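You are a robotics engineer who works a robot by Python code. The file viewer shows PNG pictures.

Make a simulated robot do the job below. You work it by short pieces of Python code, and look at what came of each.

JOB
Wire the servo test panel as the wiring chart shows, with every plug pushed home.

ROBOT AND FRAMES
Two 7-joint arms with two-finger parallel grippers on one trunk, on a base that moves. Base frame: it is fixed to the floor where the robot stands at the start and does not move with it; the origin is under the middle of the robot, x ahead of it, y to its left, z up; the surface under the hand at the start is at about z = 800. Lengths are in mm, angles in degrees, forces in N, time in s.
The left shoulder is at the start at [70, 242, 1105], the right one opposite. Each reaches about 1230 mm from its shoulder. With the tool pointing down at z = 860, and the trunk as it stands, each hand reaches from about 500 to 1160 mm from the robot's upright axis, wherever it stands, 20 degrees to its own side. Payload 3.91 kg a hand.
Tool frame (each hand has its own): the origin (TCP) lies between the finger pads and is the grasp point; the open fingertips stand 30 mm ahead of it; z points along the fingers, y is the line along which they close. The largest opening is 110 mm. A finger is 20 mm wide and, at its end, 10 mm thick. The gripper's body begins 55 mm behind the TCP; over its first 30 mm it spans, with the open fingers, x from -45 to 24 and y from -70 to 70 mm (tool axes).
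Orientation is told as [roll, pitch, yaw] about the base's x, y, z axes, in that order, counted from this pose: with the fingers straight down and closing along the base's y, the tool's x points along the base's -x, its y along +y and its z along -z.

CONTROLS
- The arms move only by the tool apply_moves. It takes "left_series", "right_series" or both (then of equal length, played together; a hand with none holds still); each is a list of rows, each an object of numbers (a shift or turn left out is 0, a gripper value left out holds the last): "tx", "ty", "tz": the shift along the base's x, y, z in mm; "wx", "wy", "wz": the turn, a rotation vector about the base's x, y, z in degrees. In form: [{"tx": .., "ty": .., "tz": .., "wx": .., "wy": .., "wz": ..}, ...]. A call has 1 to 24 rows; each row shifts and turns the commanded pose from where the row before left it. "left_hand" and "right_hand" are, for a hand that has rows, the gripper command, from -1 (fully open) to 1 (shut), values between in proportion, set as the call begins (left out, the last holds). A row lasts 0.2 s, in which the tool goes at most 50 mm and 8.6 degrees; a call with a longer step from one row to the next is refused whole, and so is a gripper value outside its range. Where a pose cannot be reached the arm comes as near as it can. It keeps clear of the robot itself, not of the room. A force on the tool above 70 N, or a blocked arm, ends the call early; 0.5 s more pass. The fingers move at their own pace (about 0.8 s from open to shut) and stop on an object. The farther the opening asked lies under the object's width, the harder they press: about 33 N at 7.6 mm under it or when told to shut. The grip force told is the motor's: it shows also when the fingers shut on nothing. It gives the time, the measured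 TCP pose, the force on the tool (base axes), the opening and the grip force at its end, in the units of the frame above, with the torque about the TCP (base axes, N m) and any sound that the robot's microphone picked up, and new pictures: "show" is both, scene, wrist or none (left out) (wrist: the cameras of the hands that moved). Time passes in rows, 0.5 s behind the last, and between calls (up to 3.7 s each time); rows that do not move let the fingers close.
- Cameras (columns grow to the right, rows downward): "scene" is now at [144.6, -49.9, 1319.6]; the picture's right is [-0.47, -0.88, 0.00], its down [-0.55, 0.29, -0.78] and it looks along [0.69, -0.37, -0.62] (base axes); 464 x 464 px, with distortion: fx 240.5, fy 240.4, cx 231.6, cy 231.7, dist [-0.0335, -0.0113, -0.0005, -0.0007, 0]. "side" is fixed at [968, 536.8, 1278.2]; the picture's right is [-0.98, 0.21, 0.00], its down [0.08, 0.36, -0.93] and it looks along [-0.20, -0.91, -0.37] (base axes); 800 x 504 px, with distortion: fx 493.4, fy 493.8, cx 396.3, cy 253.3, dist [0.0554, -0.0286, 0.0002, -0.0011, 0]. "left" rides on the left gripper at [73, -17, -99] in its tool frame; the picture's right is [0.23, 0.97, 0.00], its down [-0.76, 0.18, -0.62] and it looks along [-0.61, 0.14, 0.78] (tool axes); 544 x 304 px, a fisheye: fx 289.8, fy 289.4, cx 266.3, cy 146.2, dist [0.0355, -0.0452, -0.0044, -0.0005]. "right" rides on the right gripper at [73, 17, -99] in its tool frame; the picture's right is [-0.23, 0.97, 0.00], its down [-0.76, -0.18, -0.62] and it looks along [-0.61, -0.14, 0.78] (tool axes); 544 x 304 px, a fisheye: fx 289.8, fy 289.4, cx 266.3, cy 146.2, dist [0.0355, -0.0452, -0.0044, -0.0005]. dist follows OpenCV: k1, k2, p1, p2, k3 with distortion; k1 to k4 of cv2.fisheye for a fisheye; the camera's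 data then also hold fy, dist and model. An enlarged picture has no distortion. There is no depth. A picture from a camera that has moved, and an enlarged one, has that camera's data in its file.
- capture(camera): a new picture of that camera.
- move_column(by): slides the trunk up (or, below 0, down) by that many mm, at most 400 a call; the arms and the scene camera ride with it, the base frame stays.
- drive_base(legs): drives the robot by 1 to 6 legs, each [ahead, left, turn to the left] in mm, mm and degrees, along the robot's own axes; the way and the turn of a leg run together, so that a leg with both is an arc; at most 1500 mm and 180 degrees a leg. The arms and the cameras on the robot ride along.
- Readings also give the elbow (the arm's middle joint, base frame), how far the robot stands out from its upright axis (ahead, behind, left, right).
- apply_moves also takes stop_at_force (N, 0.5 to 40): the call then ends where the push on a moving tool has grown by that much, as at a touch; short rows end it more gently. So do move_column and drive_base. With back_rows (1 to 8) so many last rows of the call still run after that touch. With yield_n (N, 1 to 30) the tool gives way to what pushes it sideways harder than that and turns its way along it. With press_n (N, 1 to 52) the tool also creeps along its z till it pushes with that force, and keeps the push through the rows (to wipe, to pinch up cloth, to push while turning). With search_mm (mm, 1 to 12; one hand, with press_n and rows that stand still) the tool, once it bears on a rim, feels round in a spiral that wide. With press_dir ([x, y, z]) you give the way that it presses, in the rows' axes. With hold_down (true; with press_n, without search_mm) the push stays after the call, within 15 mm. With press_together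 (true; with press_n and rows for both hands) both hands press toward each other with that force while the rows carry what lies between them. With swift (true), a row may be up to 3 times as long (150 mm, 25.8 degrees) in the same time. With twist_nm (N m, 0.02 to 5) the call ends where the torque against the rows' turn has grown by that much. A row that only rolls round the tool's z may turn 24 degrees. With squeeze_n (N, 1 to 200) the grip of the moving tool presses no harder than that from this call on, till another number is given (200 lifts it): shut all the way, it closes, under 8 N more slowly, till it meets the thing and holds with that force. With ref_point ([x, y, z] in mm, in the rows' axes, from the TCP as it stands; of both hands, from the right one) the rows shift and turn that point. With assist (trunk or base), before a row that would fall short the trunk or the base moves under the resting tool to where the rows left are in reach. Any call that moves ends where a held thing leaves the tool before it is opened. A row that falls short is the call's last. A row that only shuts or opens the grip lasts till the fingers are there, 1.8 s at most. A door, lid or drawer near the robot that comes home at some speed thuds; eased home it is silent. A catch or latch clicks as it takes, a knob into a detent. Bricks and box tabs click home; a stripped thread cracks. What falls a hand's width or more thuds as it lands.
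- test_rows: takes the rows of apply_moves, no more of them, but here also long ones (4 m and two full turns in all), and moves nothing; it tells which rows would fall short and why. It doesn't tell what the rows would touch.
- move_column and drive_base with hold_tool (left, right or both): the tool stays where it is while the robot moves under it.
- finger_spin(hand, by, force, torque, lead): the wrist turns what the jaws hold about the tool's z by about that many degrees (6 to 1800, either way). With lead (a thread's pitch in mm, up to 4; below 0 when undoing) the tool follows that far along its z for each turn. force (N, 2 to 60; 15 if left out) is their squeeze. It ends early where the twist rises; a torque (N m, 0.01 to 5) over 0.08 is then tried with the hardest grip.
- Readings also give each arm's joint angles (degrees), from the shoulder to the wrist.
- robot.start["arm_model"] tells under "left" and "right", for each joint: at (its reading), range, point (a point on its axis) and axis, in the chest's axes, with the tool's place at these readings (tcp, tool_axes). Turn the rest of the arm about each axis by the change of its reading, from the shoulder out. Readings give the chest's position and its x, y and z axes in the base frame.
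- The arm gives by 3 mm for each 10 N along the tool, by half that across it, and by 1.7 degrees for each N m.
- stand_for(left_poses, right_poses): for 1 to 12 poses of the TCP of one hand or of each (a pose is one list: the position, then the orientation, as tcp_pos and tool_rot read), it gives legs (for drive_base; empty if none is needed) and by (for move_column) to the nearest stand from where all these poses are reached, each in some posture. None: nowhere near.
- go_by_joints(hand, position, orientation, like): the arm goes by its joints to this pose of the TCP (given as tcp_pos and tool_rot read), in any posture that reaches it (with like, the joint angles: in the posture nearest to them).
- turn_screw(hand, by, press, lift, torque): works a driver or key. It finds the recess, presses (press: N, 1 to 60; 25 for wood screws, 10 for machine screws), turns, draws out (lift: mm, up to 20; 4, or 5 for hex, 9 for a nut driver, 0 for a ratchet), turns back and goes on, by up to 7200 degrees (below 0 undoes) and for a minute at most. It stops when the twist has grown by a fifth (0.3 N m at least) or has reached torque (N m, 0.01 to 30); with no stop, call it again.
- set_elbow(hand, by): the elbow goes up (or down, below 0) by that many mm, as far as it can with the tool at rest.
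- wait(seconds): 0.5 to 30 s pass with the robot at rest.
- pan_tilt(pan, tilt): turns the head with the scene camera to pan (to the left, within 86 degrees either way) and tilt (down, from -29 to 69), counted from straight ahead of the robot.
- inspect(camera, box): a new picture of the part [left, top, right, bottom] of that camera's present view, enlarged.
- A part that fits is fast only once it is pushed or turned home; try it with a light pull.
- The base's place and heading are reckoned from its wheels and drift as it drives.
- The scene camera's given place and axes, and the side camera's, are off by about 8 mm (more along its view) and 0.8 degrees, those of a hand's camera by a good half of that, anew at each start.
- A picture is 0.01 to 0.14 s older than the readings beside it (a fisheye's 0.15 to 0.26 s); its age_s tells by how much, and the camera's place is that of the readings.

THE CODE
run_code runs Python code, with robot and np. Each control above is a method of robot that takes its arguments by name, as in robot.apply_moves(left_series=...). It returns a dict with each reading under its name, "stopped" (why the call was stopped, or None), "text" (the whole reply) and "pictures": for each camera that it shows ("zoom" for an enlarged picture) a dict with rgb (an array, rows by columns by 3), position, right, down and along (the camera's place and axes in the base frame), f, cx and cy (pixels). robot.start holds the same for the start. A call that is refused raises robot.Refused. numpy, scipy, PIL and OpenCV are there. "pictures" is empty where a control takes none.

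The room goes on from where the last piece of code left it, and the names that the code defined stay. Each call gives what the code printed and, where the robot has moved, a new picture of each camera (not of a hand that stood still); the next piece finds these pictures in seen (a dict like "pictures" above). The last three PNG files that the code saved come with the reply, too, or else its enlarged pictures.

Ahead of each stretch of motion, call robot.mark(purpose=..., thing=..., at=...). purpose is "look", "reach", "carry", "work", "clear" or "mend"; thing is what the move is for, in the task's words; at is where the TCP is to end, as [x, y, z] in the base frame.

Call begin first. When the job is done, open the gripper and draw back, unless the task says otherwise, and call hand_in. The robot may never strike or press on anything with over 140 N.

Request:
begin()

```text
The code runs in /workdir/runs/start0.
t: 0.0
left_tcp_pos: [771.5, -48.5, 1265.0]
left_tool_rot: [0.0, 0.0, 0.1]
left_ft_force: [0.0, -0.3, 0.0]
left_ft_torque: [0.0, -0.02, 0.0]
left_width: 110.3
left_finger_force: 0.0
left_joint angles: [110.5, 19.0, -79.8, 83.4, -72.2, 108.0, -111.0]
left_elbow: [558.6, 386.6, 1295.6]
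right_tcp_pos: [563.3, -527.8, 1205.6]
right_tool_rot: [0.0, 0.0, 0.0]
right_ft_force: [-0.5, 0.6, -0.3]
right_ft_torque: [-0.03, 0.0, 0.0]
right_width: 110.1
right_finger_force: 0.0
right_joint angles: [121.9, 80.0, -90.3, 113.8, -71.5, 115.6, -142.0]
right_elbow: [180.4, -769.5, 1175.0]
trunk travel left (down, up): [-550.0, 390.0]
robot x, y, heading: [-2.3, 1.1, 0.1]
stands out: [829.0, 270.0, 466.0, 856.0]
chest position: [9.3, -3.9, 1104.6]
chest axes: [[1.0, 0.0, -0.0085], [0.0, 1.0, 0.0039], [0.0085, -0.0039, 1.0]]
head pan, tilt: [-28.3, 38.0]
at 0 s; pictures: scene, right, left, side
```

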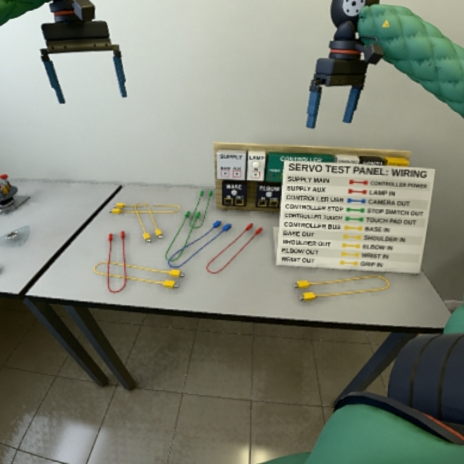

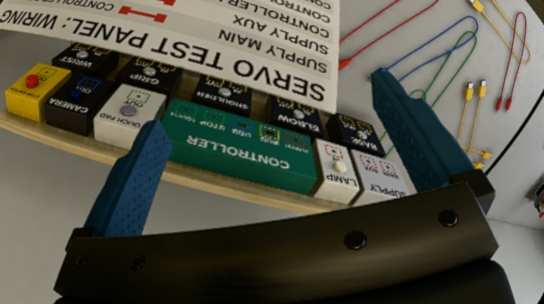

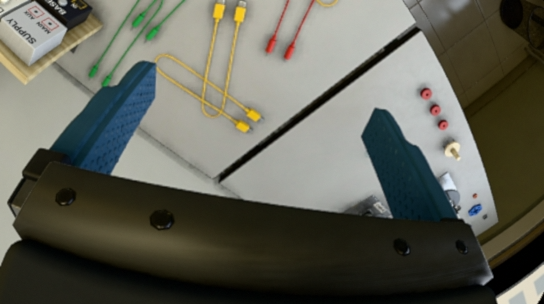

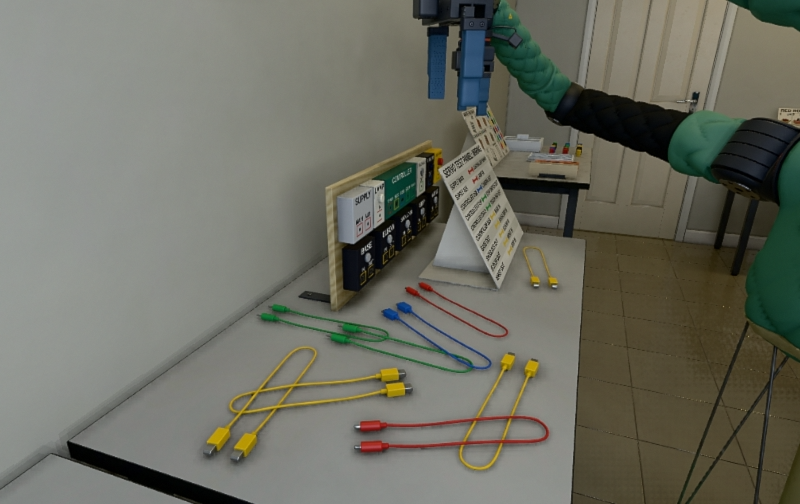

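```python
import json
print({k:(v if k!='pictures' else list(v)) for k,v in robot.start.items() if k not in('text',)})
r=robot.inspect(camera='scene',box=[270,150,440,285])
r=robot.inspect(camera='scene',box=[205,135,315,220])
r=robot.inspect(camera='side',box=[310,130,470,320])
```

```text
{'stopped': None, 't': 0.0, 'left_tcp_pos': [771.5, -48.5, 1265.0], 'left_tool_rot': [0.0, 0.0, 0.1], 'left_ft_force': [0.0, -0.3, 0.0], 'left_ft_torque': [0.0, -0.02, 0.0], 'left_width': 110.3, 'left_finger_force': 0.0, 'left_joint angles': [110.5, 19.0, -79.8, 83.4, -72.2, 108.0, -111.0], 'left_elbow': [558.6, 386.6, 1295.6], 'right_tcp_pos': [563.3, -527.8, 1205.6], 'right_tool_rot': [0.0, 0.0, 0.0], 'right_ft_force': [-0.5, 0.6, -0.3], 'right_ft_torque': [-0.03, 0.0, 0.0], 'right_width': 110.1, 'right_finger_force': 0.0, 'right_joint angles': [121.9, 80.0, -90.3, 113.8, -71.5, 115.6, -142.0], 'right_elbow': [180.4, -769.5, 1175.0], 'trunk travel left (down, up)': [-550.0, 390.0], 'robot x, y, heading': [-2.3, 1.1, 0.1], 'stands out': [829.0, 270.0, 466.0, 856.0], 'chest position': [9.3, -3.9, 1104.6], 'chest axes': [[1.0, 0.0, -0.0085], [0.0, 1.0, 0.0039], [0.0085, -0.0039, 1.0]], 'head pan, tilt': [-28.3, 38.0], 'pictures': ['scene', 'right', 'left', 'side'], 'arm_model': {'left': {'at': [110.48, 19.0, -79.81, 83.39, -72.19, 107.99, -110.96], 'range': [[-66.0, 170.0], [-23.0, 147.0], [-147.0, 147.0], [2.0, 144.0], [-164.0, 164.0], [-115.0, 115.0], [-172.0, 172.0]], 'point': [[60.6, 160.1, 0.6], [60.6, 246.8, 0.3], [203.8, 299.8, 55.0], [546.8, 389.0, 193.1], [632.0, 263.6, 255.5], [746.0, -37.1, 364.2], [747.0, -37.5, 309.2]], 'axis': [[0.0, -1.0, 0.0039], [-0.3578, 0.0036, 0.9338], [-0.8829, -0.3268, -0.3371], [0.4059, -0.1707, -0.8978], [-0.3359, 0.8858, -0.3203], [0.9334, 0.3587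, 0.0132], [-0.0166, 0.0066, 0.9998]], 'slides': [False, False, False, False, False, False, False], 'tcp': [749.2, -38.4, 174.3], 'tool_axes': [[-0.9999, -0.001, -0.0166], [-0.0009, 1.0, -0.0066], [0.0166, -0.0066, -0.9998]]}, 'right': {'at': [121.92, 79.99, -90.27, 113.76, -71.53, 115.62, -142.05], 'range': [[-66.0, 170.0], [-23.0, 147.0], [-147.0, 147.0], [2.0, 144.0], [-164.0, 164.0], [-115.0, 115.0], [-172.0, 172.0]], 'point': [[60.6, -151.6, 1.9], [60.5, -238.2, 2.2], [84.4, -397.9, 17.9], [170.9, -764.1, 74.1], [300.8, -705.8, 155.4], [539.8, -516.5, 304.7], [540.7, -516.9, 249.7]], 'axis': [[0.0, -1.0, 0.0039], [0.5359, -0.0033, -0.8443], [0.1467, -0.9844, 0.097], [-0.5321, 0.0041, 0.8467], [0.7041, 0.5576, 0.4397], [-0.6146, 0.7886, -0.016], [0.0162, -0.0076, -0.9998]], 'slides': [False, False, False, False, False, False, False], 'tcp': [542.9, -518.0, 114.7], 'tool_axes': [[-0.9999, 0.0002, -0.0162], [0.0004, 1.0, -0.0076], [0.0162, -0.0076, -0.9998]]}}}
at 0 s; pictures: 002_zoom.png, 003_zoom.png, 004_zoom.png
```

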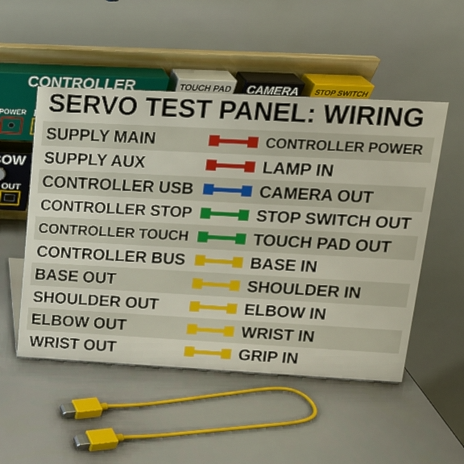

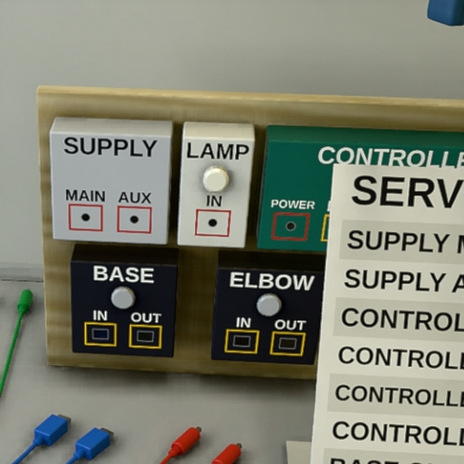

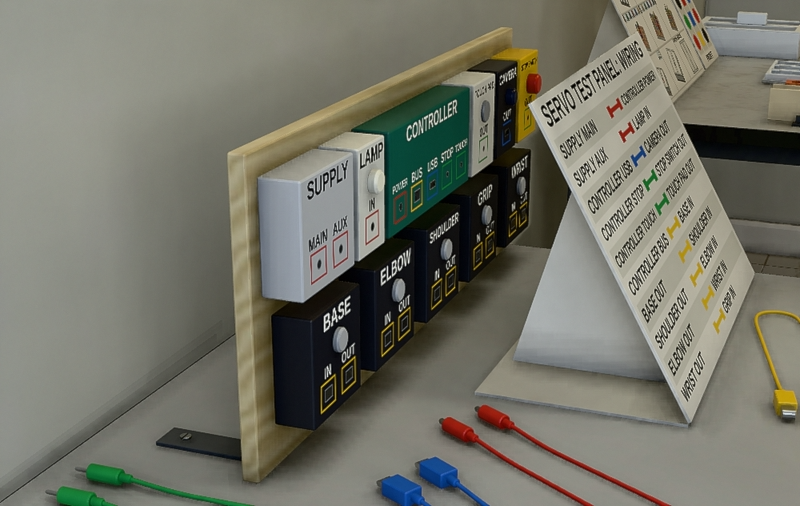

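```python
r=robot.inspect(camera='side',box=[180,270,560,490])
r=robot.inspect(camera='right',box=[0,0,420,230])
r=robot.inspect(camera='scene',box=[80,170,280,310])
```

```text
at 0 s; pictures: 005_zoom.png, 006_zoom.png, 007_zoom.png
```

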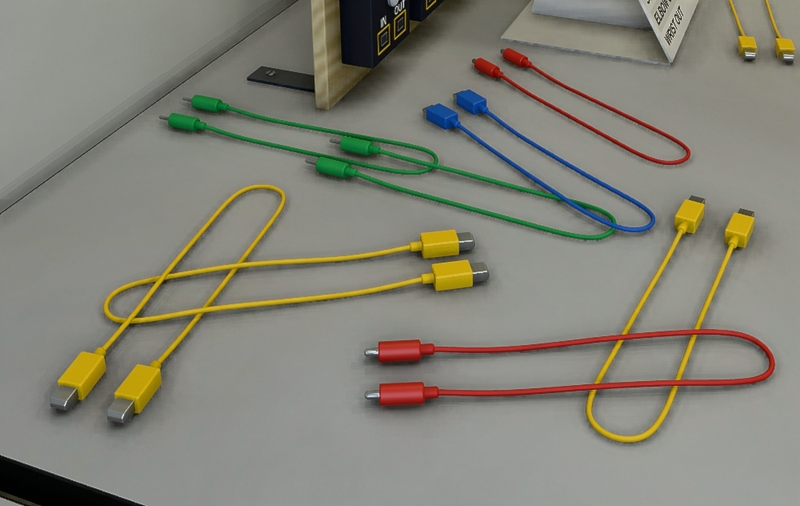

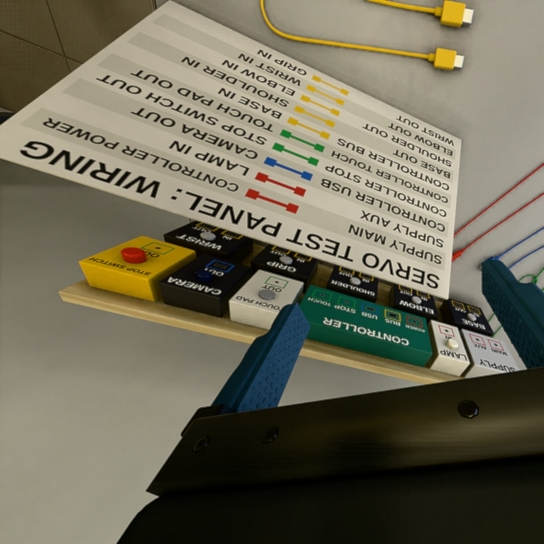

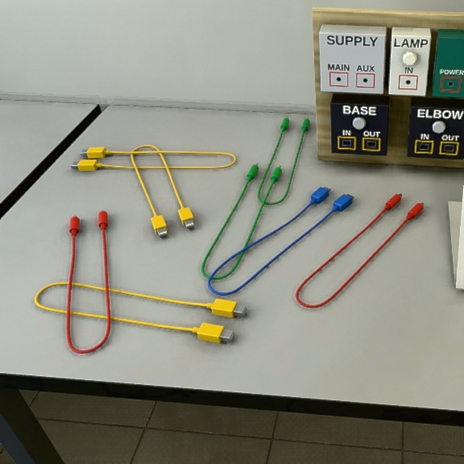

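```python
for k,p in robot.start['pictures'].items():
    print(k,{kk:(vv if kk!='rgb' else vv.shape) for kk,vv in p.items()})
p=r['pictures']['zoom'];print({kk:(vv if kk!='rgb' else vv.shape) for kk,vv in p.items()})
print(r['text'])
import os;print(os.listdir('.'))
```

```text
scene {'position': array([ 144.6,  -49.9, 1319.6]), 'right': array([-4.736e-01, -8.807e-01,  6.000e-04]), 'down': array([-0.5484,  0.2944, -0.7827]), 'along': array([ 0.6891, -0.3711, -0.6224]), 'f': 240.5, 'cx': 231.6, 'cy': 231.7, 'fy': 240.4, 'dist': array([-0.0335, -0.0113, -0.0005, -0.0007,  0.    ]), 'model': 'radial', 'age_s': 0.016, 'rgb': (464, 464, 3)}
right {'position': array([ 489.7, -510.3, 1303.3]), 'right': array([ 0.2273,  0.9738, -0.0016]), 'down': array([ 0.7632, -0.1771,  0.6214]), 'along': array([ 0.6049, -0.1424, -0.7835]), 'f': 289.8, 'cx': 266.3, 'cy': 146.2, 'fy': 289.4, 'dist': array([ 0.0355, -0.0452, -0.0044, -0.0005]), 'model': 'fisheye', 'age_s': 0.189, 'rgb': (304, 544, 3)}
left {'position': array([ 697.4,  -65.8, 1361.7]), 'right': array([-0.2272,  0.9738,  0.0023]), 'down': array([0.7624, 0.1763, 0.6226]), 'along': array([ 0.6059,  0.1432, -0.7826]), 'f': 289.8, 'cx': 266.3, 'cy': 146.2, 'fy': 289.4, 'dist': array([ 0.0355, -0.0452, -0.0044, -0.0005]), 'model': 'fisheye', 'age_s': 0.195, 'rgb': (304, 544, 3)}
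side {'position': array([ 968. ,  536.8, 1278.2]), 'right': array([-0.9768,  0.2143,  0.    ]), 'down': array([ 0.0784,  0.3571, -0.9308]), 'along': array([-0.1995, -0.9092, -0.3656]), 'f': 493.4, 'cx': 396.3, 'cy': 253.3, 'fy': 493.8, 'dist': array([ 0.0554, -0.0286,  0.0002, -0.0011,  0.    ]), 'model': 'radial', 'age_s': 0.041, 'rgb': (504, 800, 3)}
{'position': array([ 144.6,  -49.9, 1319.6]), 'right': array([-4.736e-01, -8.807e-01,  6.000e-04]), 'down': array([-0.5484,  0.2944, -0.7827]), 'along': array([ 0.6891, -0.3711, -0.6224]), 'f': 548.9, 'cx': 352.8, 'cy': 212.2, 'age_s': 0.016, 'rgb': (464, 464, 3)}
2.28 times; it has an f, cx and cy of its own
['now.json', '.link', '.new', '.mark', '.shown', 'printed.txt', 'pics']
at 0 s; pictures: none, as the robot has not moved
```

```python
import cv2
from PIL import Image, ImageDraw
from scipy.spatial.transform import Rotation as Rot
np.set_printoptions(precision=1,suppress=True,linewidth=160)
def K_(p): return np.array([[p['f'],0,p['cx']],[0,p.get('fy',p['f']),p['cy']],[0,0,1.]])
def Rc(p):
    R=np.array([p['right'],p['down'],p['along']],float).T
    u,s,vt=np.linalg.svd(R); return u@vt
def ray(p,uv):
    uv=np.array(uv,float).reshape(1,1,2)
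    if 'dist' in p and p.get('model')=='fisheye':
        n=cv2.fisheye.undistortPoints(uv,K_(p),np.array(p['dist'],float)).ravel()
    elif 'dist' in p:
        n=cv2.undistortPoints(uv,K_(p),np.array(p['dist'],float)).ravel()
    else:
        n=np.array([(uv[0,0,0]-p['cx'])/p['f'],(uv[0,0,1]-p['cy'])/p.get('fy',p['f'])])
    d=Rc(p)@np.array([n[0],n[1],1.]); return np.array(p['position'],float),d/np.linalg.norm(d)
def proj(p,X):
    X=np.array(X,float).reshape(-1,3); c=(X-np.array(p['position']))@Rc(p)
    if 'dist' in p and p.get('model')=='fisheye':
        r=np.hypot(c[:,0],c[:,1]); th=np.arctan2(r,c[:,2]); k=p['dist']
        td=th*(1+k[0]*th**2+k[1]*th**4+k[2]*th**6+k[3]*th**8)
        s=td/np.maximum(r,1e-9)
        uv=np.stack([p['f']*c[:,0]*s+p['cx'],p['fy']*c[:,1]*s+p['cy']],1)
    elif 'dist' in p:
        uv=cv2.projectPoints(c,np.zeros(3),np.zeros(3),K_(p),np.array(p['dist'],float))[0].reshape(-1,2)
    else:
        uv=np.stack([p['f']*c[:,0]/c[:,2]+p['cx'],p.get('fy',p['f'])*c[:,1]/c[:,2]+p['cy']],1)
    return uv if len(uv)>1 else uv[0]
def tri(*obs):
    A=np.zeros((3,3));b=np.zeros(3);rs=[ray(p,uv) for p,uv in obs]
    for o,d in rs:
        M=np.eye(3)-np.outer(d,d);A+=M;b+=M@o
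    X=np.linalg.solve(A,b)
    return X,[round(float(np.linalg.norm(np.cross(X-o,d))),1) for o,d in rs]
def onz(p,uv,z):
    o,d=ray(p,uv); return o+d*(z-o[2])/d[2]
def onplane(p,uv,P0,n):
    o,d=ray(p,uv); return o+d*np.dot(np.array(P0)-o,n)/np.dot(d,n)
def save(p,name,sc=1):
    im=Image.fromarray(np.asarray(p['rgb']).astype(np.uint8)) if isinstance(p,dict) else Image.fromarray(p)
    if sc!=1: im=im.resize((int(im.width*sc),int(im.height*sc)),Image.LANCZOS)
    im.save(name)
def zoom(cam,box): return robot.inspect(camera=cam,box=[float(b) for b in box])['pictures']['zoom']
S0=robot.start['pictures']
zs1=zoom('scene',[205,135,315,220]); zd1=zoom('side',[310,130,470,320])
zs2=zoom('scene',[80,170,280,310]); zd2=zoom('side',[180,270,560,490])
pts={'MAIN':((85,217),(319,265)),'AUX':((134,219),(341,251)),'LAMP':((212,222),(373,227)),'POWER':((290,226),(401,207)),
'BASEIN':((100,334),(329,395)),'BASEOUT':((145,336),(349,376)),'ELIN':((241,342),(388,337)),'ELOUT':((286,344),(405,322)),'boardTL':((38,87),(243,153))}
for k,(a,b) in pts.items(): print(k,*tri((zs1,a),(zd1,b)))
pts={'redA':((75,224),(400,352)),'redB':((103,219),(402,394)),'redA2':((103,219),(400,352)),'redB2':((75,224),(402,394)),'blue':((320,195),(441,116)),'blue2':((343,203),(470,101)),'y':((225,308),(689,214)),'y2':((212,333),(739,229))}
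for k,(a,b) in pts.items(): print(k,*tri((zs2,a),(zd2,b)))
```

```text
MAIN [ 838.2 -398.3  959.6] [0.3, 0.3]
AUX [ 816.  -432.3  958.9] [0.8, 0.8]
LAMP [ 780.4 -485.7  959.6] [0.4, 0.4]
POWER [ 745.7 -538.9  959. ] [0.0, 0.0]
BASEIN [ 831.9 -408.1  847.5] [0.5, 0.5]
BASEOUT [ 810.1 -442.1  847.4] [0.5, 0.5]
ELIN [ 762.6 -513.4  848.2] [1.2, 1.2]
ELOUT [ 740.6 -546.2  848.2] [1.0, 1.0]
boardTL [ 892.1 -385.2 1052. ] [0.4, 0.4]
redA [882.8  10.1 812.4] [7.9, 7.9]
redB [890.5 -13.4 781.9] [13.2, 13.2]
redA2 [883.9 -21.1 796.9] [2.1, 2.1]
redB2 [889.4  17.6 797.8] [2.5, 2.5]
blue [ 789.2 -337.3  794.7] [0.2, 0.2]
blue2 [ 754.6 -361.   794.3] [0.5, 0.5]
y [ 627.8 -128.2  797.6] [0.7, 0.7]
y2 [ 597.4 -101.9  796.7] [1.2, 1.2]
at 0 s; pictures: 009_zoom.png, 010_zoom.png, 011_zoom.png
```

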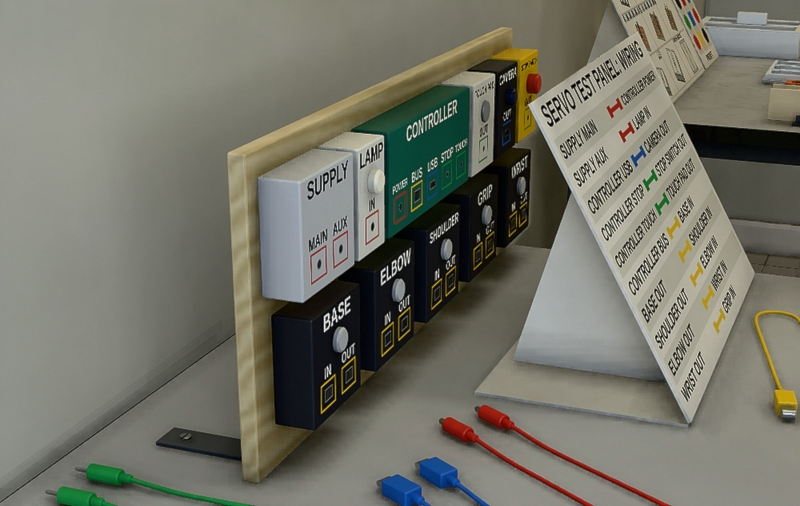

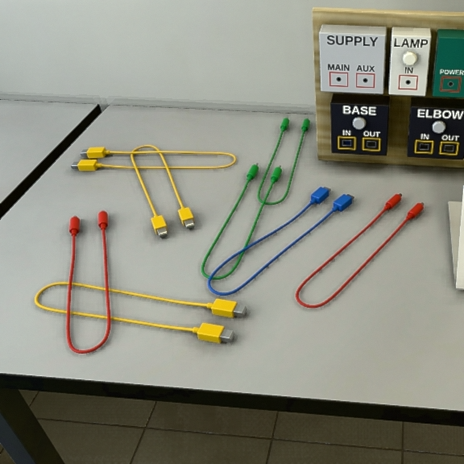

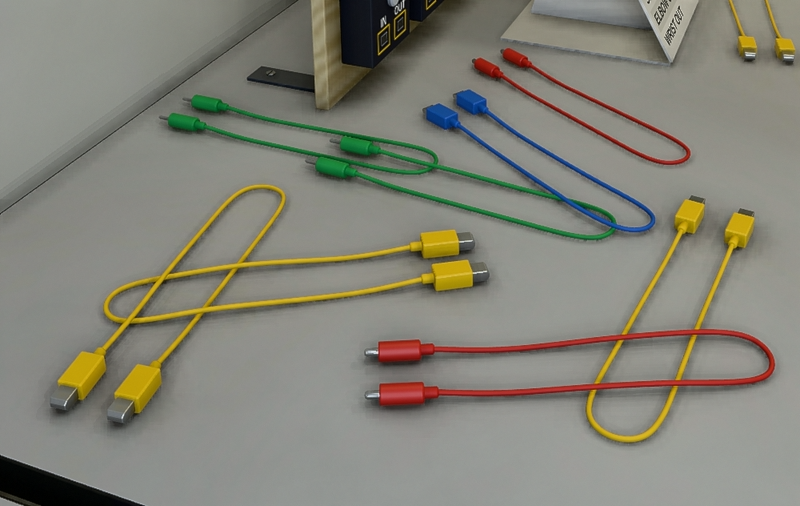

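```python
za=zoom('side',[410,130,590,310]); zb=zoom('scene',[255,135,455,335]); zc=zoom('right',[0,0,250,180])
```

```text
at 0 s; pictures: 012_zoom.png, 013_zoom.png, 014_zoom.png
```

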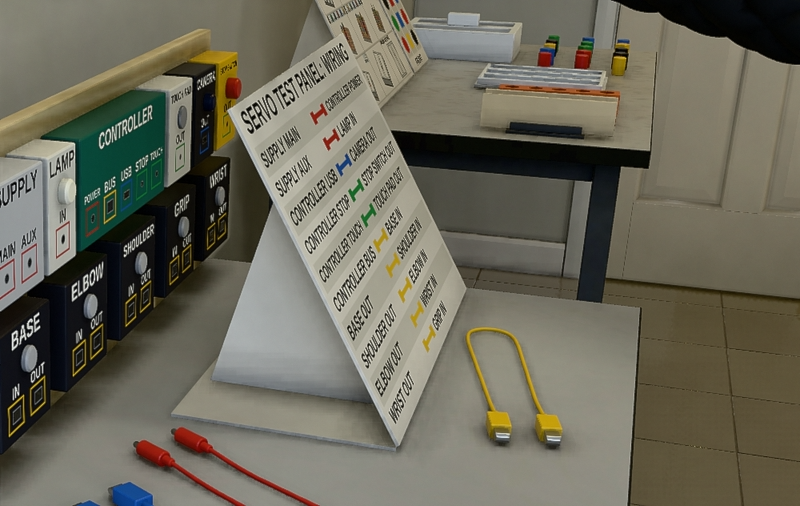

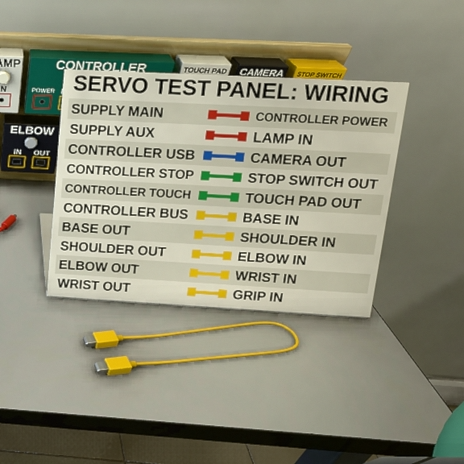

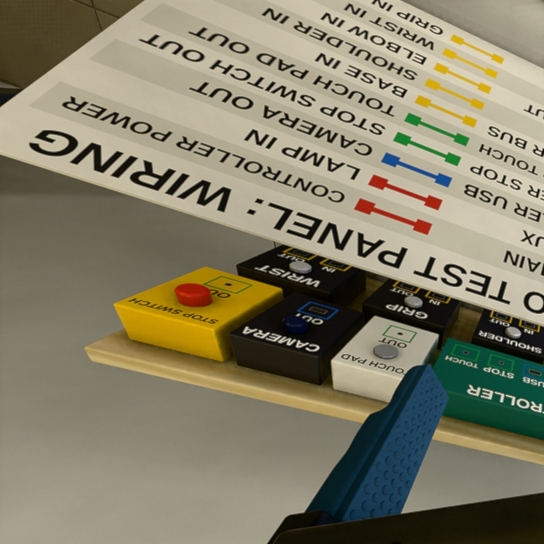

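```python
O=np.array([838.2,-398.3,0]); U=np.array([-0.548,-0.8365,0]);U/=np.linalg.norm(U); N=np.array([-U[1],U[0],0])
print(U,N, np.degrees(np.arctan2(N[1],N[0])))
def pf(X): X=np.array(X)-O; return np.array([X@U,X@N,X[2]])
pts={'TL':((229,110),(65,70)),'TR':((343,34),(409,83)),'BL':((397,447),(47,295)),'BR':((466,288),(371,317)),'footL':((172,415),(40,214)),'boardTR':((209,29),(351,43)),'yplug':((499,425),(105,339)),'yplug2':((548,427),(118,366))}
for k,(a,b) in pts.items():
    X,e=tri((za,a),(zb,b)); print(k,X,e,pf(X))
for k,uv in {'tFR':(641,307),'tF':(629,504),'tBR':(210,258)}.items():
    X=onz(za,uv,789); print(k,X,pf(X))
for k,uv in {'tBL':(68,442),'tL':(250,503),'tB':(327,258),'tF':(572,503)}.items():
    X=onz(S0['side'],uv,789); print(k,X,pf(X))
for k,uv in {'tFL':(24,295),'tFR':(445,329),'tBL':(122,184)}.items():
    X=onz(S0['scene'],uv,789); print(k,X,pf(X))
print('robot',pf([0,0,0]))
for k,uv in {'stop':(227,286),'cam':(318,311),'touch':(400,333),'cTOUCH':(460,351),'cSTOP':(501,361)}.items():
    X=onplane(zc,uv,O,N); print(k,X,pf(X))
```

```text
[-0.5 -0.8  0. ] [ 0.8 -0.5  0. ] -33.22923219778089
TL [ 647.7 -490.8 1054.4] [0.4, 0.4] [ 181.8 -108.7 1054.4]
TR [ 416.2 -844.3 1052.1] [1.0, 1.0] [ 604.3 -108.6 1052.1]
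BL [ 523.5 -407.4  791.7] [1.3, 1.3] [ 180.1 -258.3  791.7]
BR [ 289.1 -766.   789. ] [0.7, 0.7] [ 608.5 -257.8  789. ]
footL [ 683.2 -512.6  788.3] [0.2, 0.2] [180.5 -67.1 788.3]
boardTR [ 536.9 -928.5 1049.5] [1.8, 1.8] [ 608.6   38.6 1049.5]
yplug [ 425.4 -424.6  793.9] [1.3, 1.3] [ 248.2 -330.9  793.9]
yplug2 [ 387.3 -411.6  793.5] [0.6, 0.6] [ 258.2 -369.9  793.5]
tFR [ 139.4 -669.4  789. ] [ 609.7 -435.9  789. ]
tF [ 391.6 -281.3  789. ] [ 146.9 -437.7  789. ]
tBR [ 529.4 -924.5  789. ] [609.4  30.1 789. ]
tBL [1286.4  -91.1  789. ] [-502.6  206.6  789. ]
tL [1041.3   68.1  789. ] [-501.5  -85.7  789. ]
tB [ 887.3 -685.9  789. ] [213.6 198.7 789. ]
tF [671.  149.4 789. ] [-366.5 -440.   789. ]
tFL [755. 266. 789.] [-510.1 -433.7  789. ]
tFR [ 151.6 -643.2  789. ] [ 581.1 -440.1  789. ]
tBL [1301.4  -78.8  789. ] [-521.1  212.3  789. ]
robot [ 126.2 -919.4    0. ]
stop [ 535.9 -859.8  971.4] [551.7  -0.  971.4]
cam [ 579.8 -792.8  968.1] [471.6  -0.  968.1]
touch [ 623.7 -725.7  963.8] [391.4  -0.  963.8]
cTOUCH [ 659.7 -670.8  964. ] [325.8  -0.  964. ]
cSTOP [ 685.4 -631.5  959.6] [278.8  -0.  959.6]
at 0 s; pictures: none, as the robot has not moved
```

```python
z1=zoom('left',[0,0,300,200]); z2=zoom('right',[300,0,544,200]); z3=zoom('left',[300,0,544,260])
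```

```text
at 0 s; pictures: 015_zoom.png, 016_zoom.png, 017_zoom.png
```

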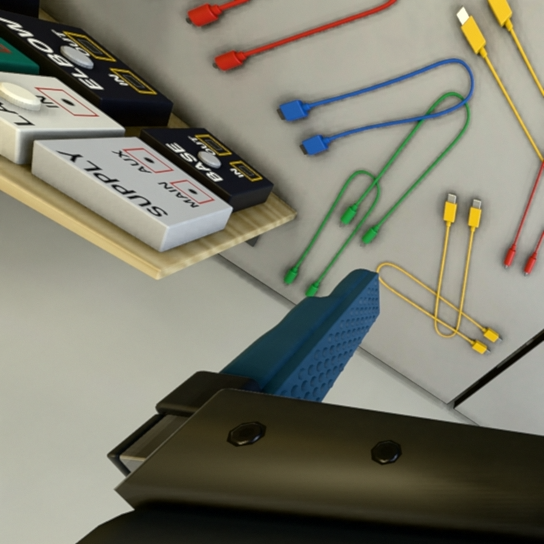

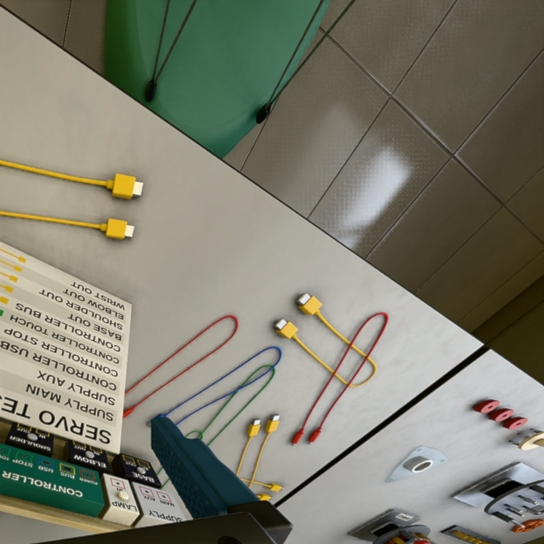

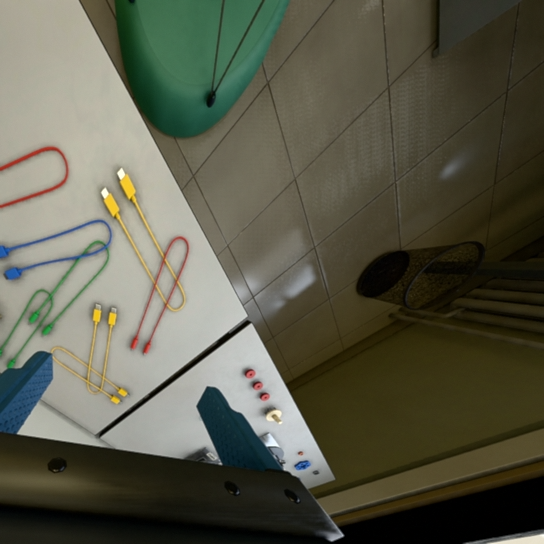

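```python
z1=zoom('side',[250,190,450,330]); z2=zoom('scene',[0,160,130,310]); z3=zoom('scene',[0,280,464,464])
```

```text
at 0 s; pictures: 018_zoom.png, 019_zoom.png, 020_zoom.png
```

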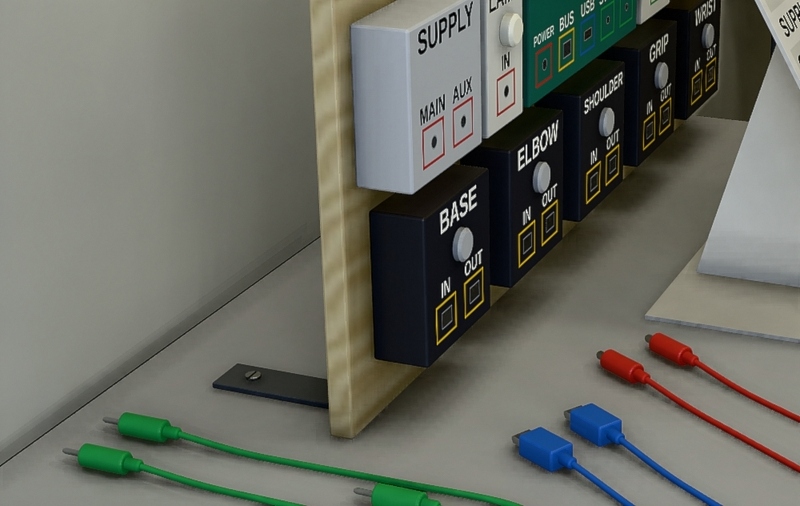

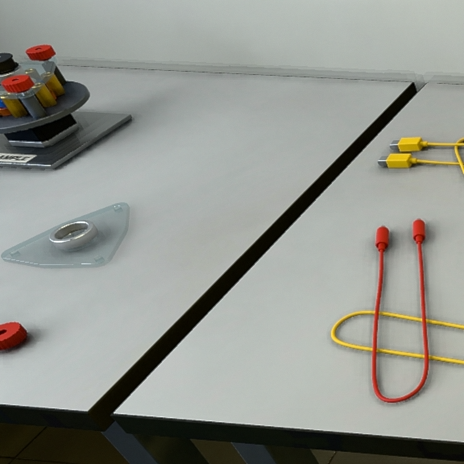

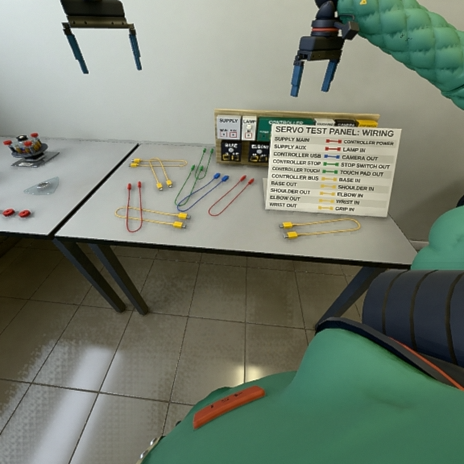

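```python
z1=zoom('side',[450,100,610,200]); z2=zoom('side',[560,150,800,504]); z3=zoom('side',[400,200,540,300])
```

```text
at 0 s; pictures: 021_zoom.png, 022_zoom.png, 023_zoom.png
```

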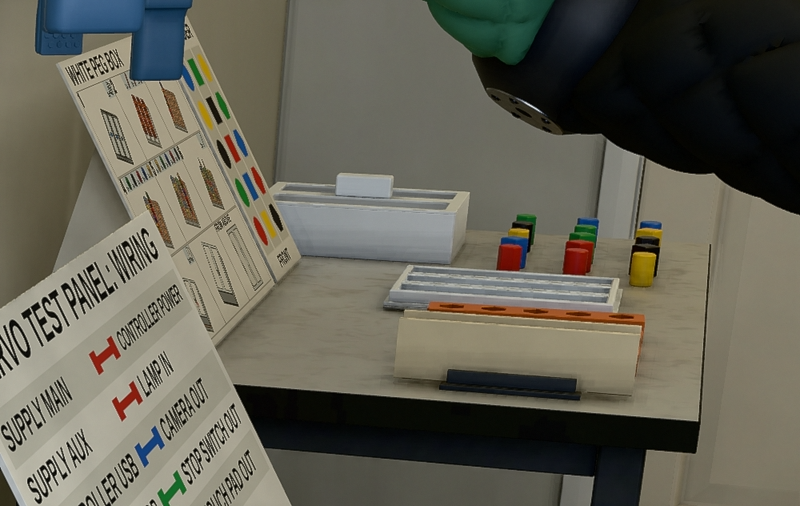

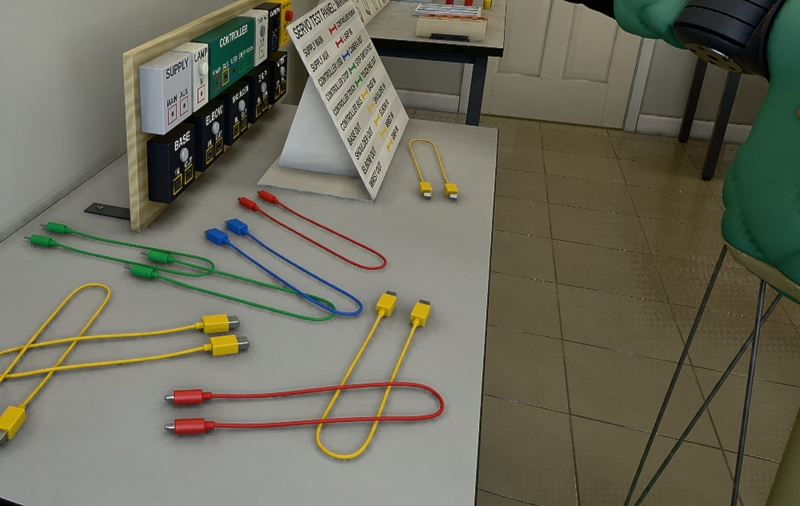

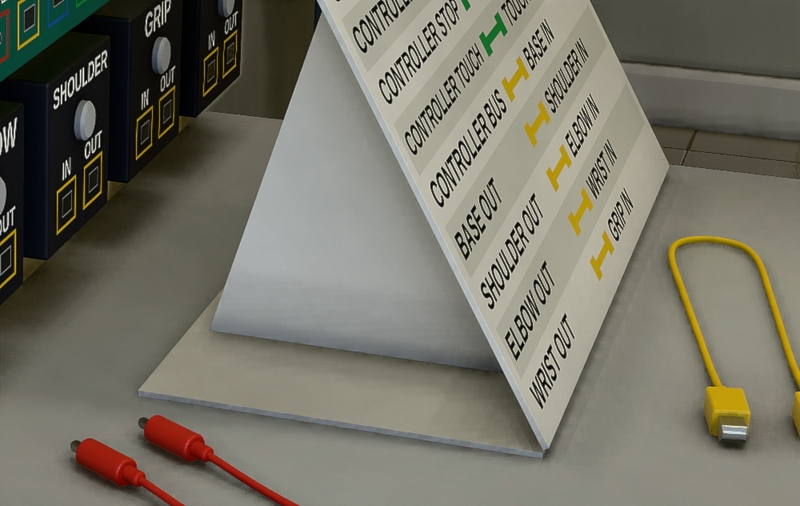

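```python
robot.mark(purpose='look',thing='fifth yellow cable and a free place for the wiring chart',at=[771.5,-48.5,1265.0])
r=robot.pan_tilt(pan=22,tilt=30)
PL=r['pictures']['scene']; save(PL,'a.png',2)
print(r['text'])
```

```text
t: 1.6
left_tcp_pos: [771.4, -48.4, 1265.1]
left_tool_rot: [0.0, 0.1, 0.1]
left_ft_force: [-0.5, 0.2, -0.2]
left_ft_torque: [0.01, 0.01, 0.02]
left_width: 110.3
left_finger_force: 0.0
left_joint angles: [110.5, 19.0, -79.8, 83.4, -72.2, 108.1, -111.0]
left_elbow: [558.6, 386.6, 1295.6]
right_tcp_pos: [562.9, -528.2, 1205.7]
right_tool_rot: [0.1, 0.1, 0.0]
right_ft_force: [0.0, 0.6, -0.1]
right_ft_torque: [0.03, 0.0, 0.02]
right_width: 110.1
right_finger_force: 0.2
right_joint angles: [121.9, 80.0, -90.2, 113.7, -71.5, 115.7, -142.1]
right_elbow: [180.4, -769.5, 1175.0]
trunk travel left (down, up): [-550.0, 390.0]
robot x, y, heading: [-2.3, 1.1, 0.1]
stands out: [829.0, 270.0, 466.0, 856.0]
chest position: [9.3, -3.8, 1104.6]
chest axes: [[1.0, 0.0, -0.0085], [0.0, 1.0, 0.0038], [0.0085, -0.0038, 1.0]]
head pan, tilt: [22.0, 30.0]
at 2 s; pictures: scene, side, a.png
```

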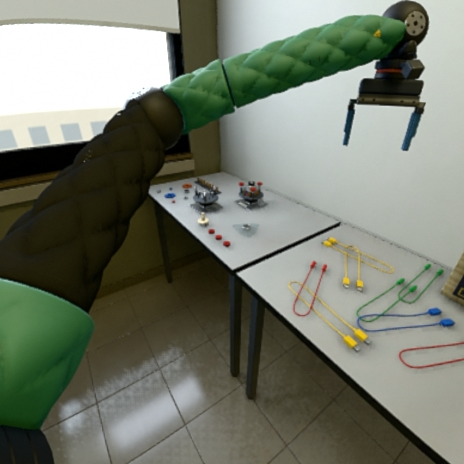

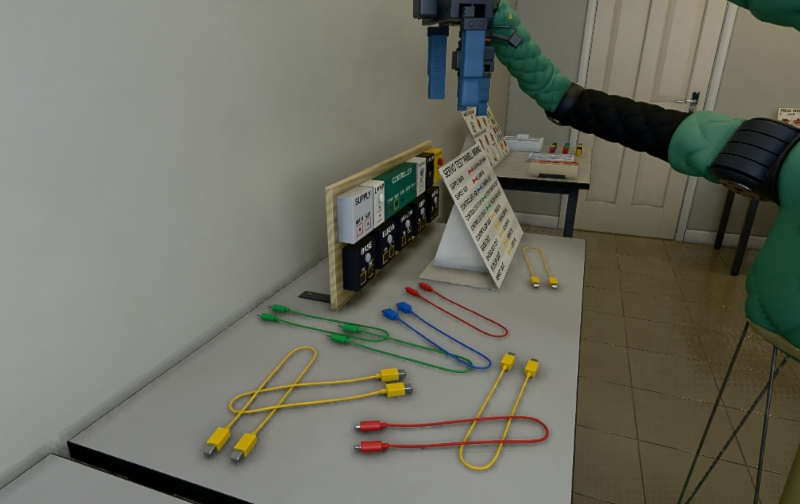

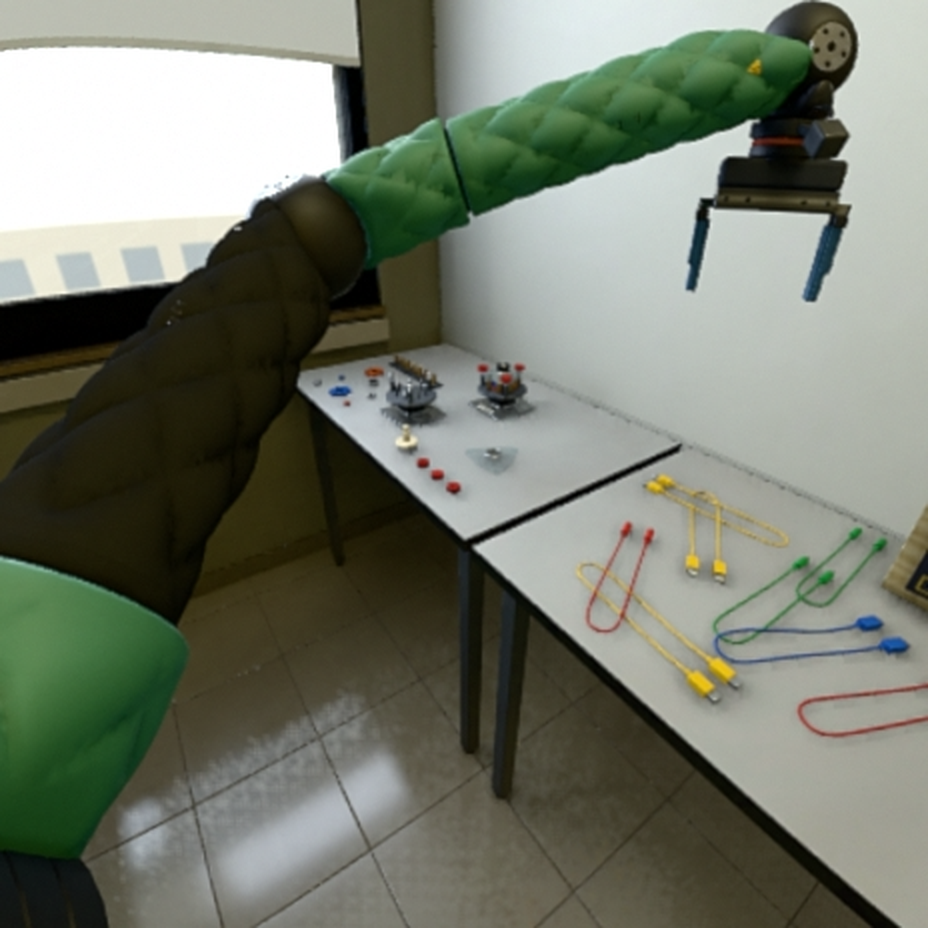

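```python
def bf(u,n,z): return O+U*u+N*n+np.array([0,0,z])
def ortho(p,ur,nr,z,sc=1.0,grid=100):
    us=np.arange(ur[0],ur[1],1/sc); ns=np.arange(nr[1],nr[0],-1/sc)
    uu,nn=np.meshgrid(us,ns); X=O+uu[...,None]*U+nn[...,None]*N+np.array([0,0,z])
    uv=proj(p,X.reshape(-1,3)).reshape(*uu.shape,2).astype(np.float32)
    c=(X-np.array(p['position']))@Rc(p); uv[c[...,2]<0.3*np.linalg.norm(c,axis=-1)]=-10
    im=cv2.remap(np.asarray(p['rgb']).astype(np.uint8),uv[...,0],uv[...,1],cv2.INTER_CUBIC)
    im=np.ascontiguousarray(im)
    if grid:
        for u in np.arange(np.ceil(ur[0]/grid)*grid,ur[1],grid):
            x=int((u-ur[0])*sc); cv2.line(im,(x,0),(x,8),(255,0,255),1); cv2.putText(im,str(int(u)),(x+2,18),0,0.4,(255,0,255),1)
            for n in np.arange(np.ceil(nr[0]/grid)*grid,nr[1],grid):
                cv2.drawMarker(im,(x,int((nr[1]-n)*sc)),(255,0,255),cv2.MARKER_CROSS,5,1)
        for n in np.arange(np.ceil(nr[0]/grid)*grid,nr[1],grid):
            y=int((nr[1]-n)*sc); cv2.putText(im,str(int(n)),(2,y),0,0.4,(255,0,255),1)
    return im
zl=zoom('scene',[150,160,464,400])
save(ortho(zl,(-1300,150),(-500,260),789,0.7),'a.png')
save(ortho(zd2,(-520,250),(-450,220),793,1.3),'b.png')
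save(zoom('side',[345,235,415,295]),'c.png')
```

```text
at 2 s; pictures: a.png, b.png, c.png
```

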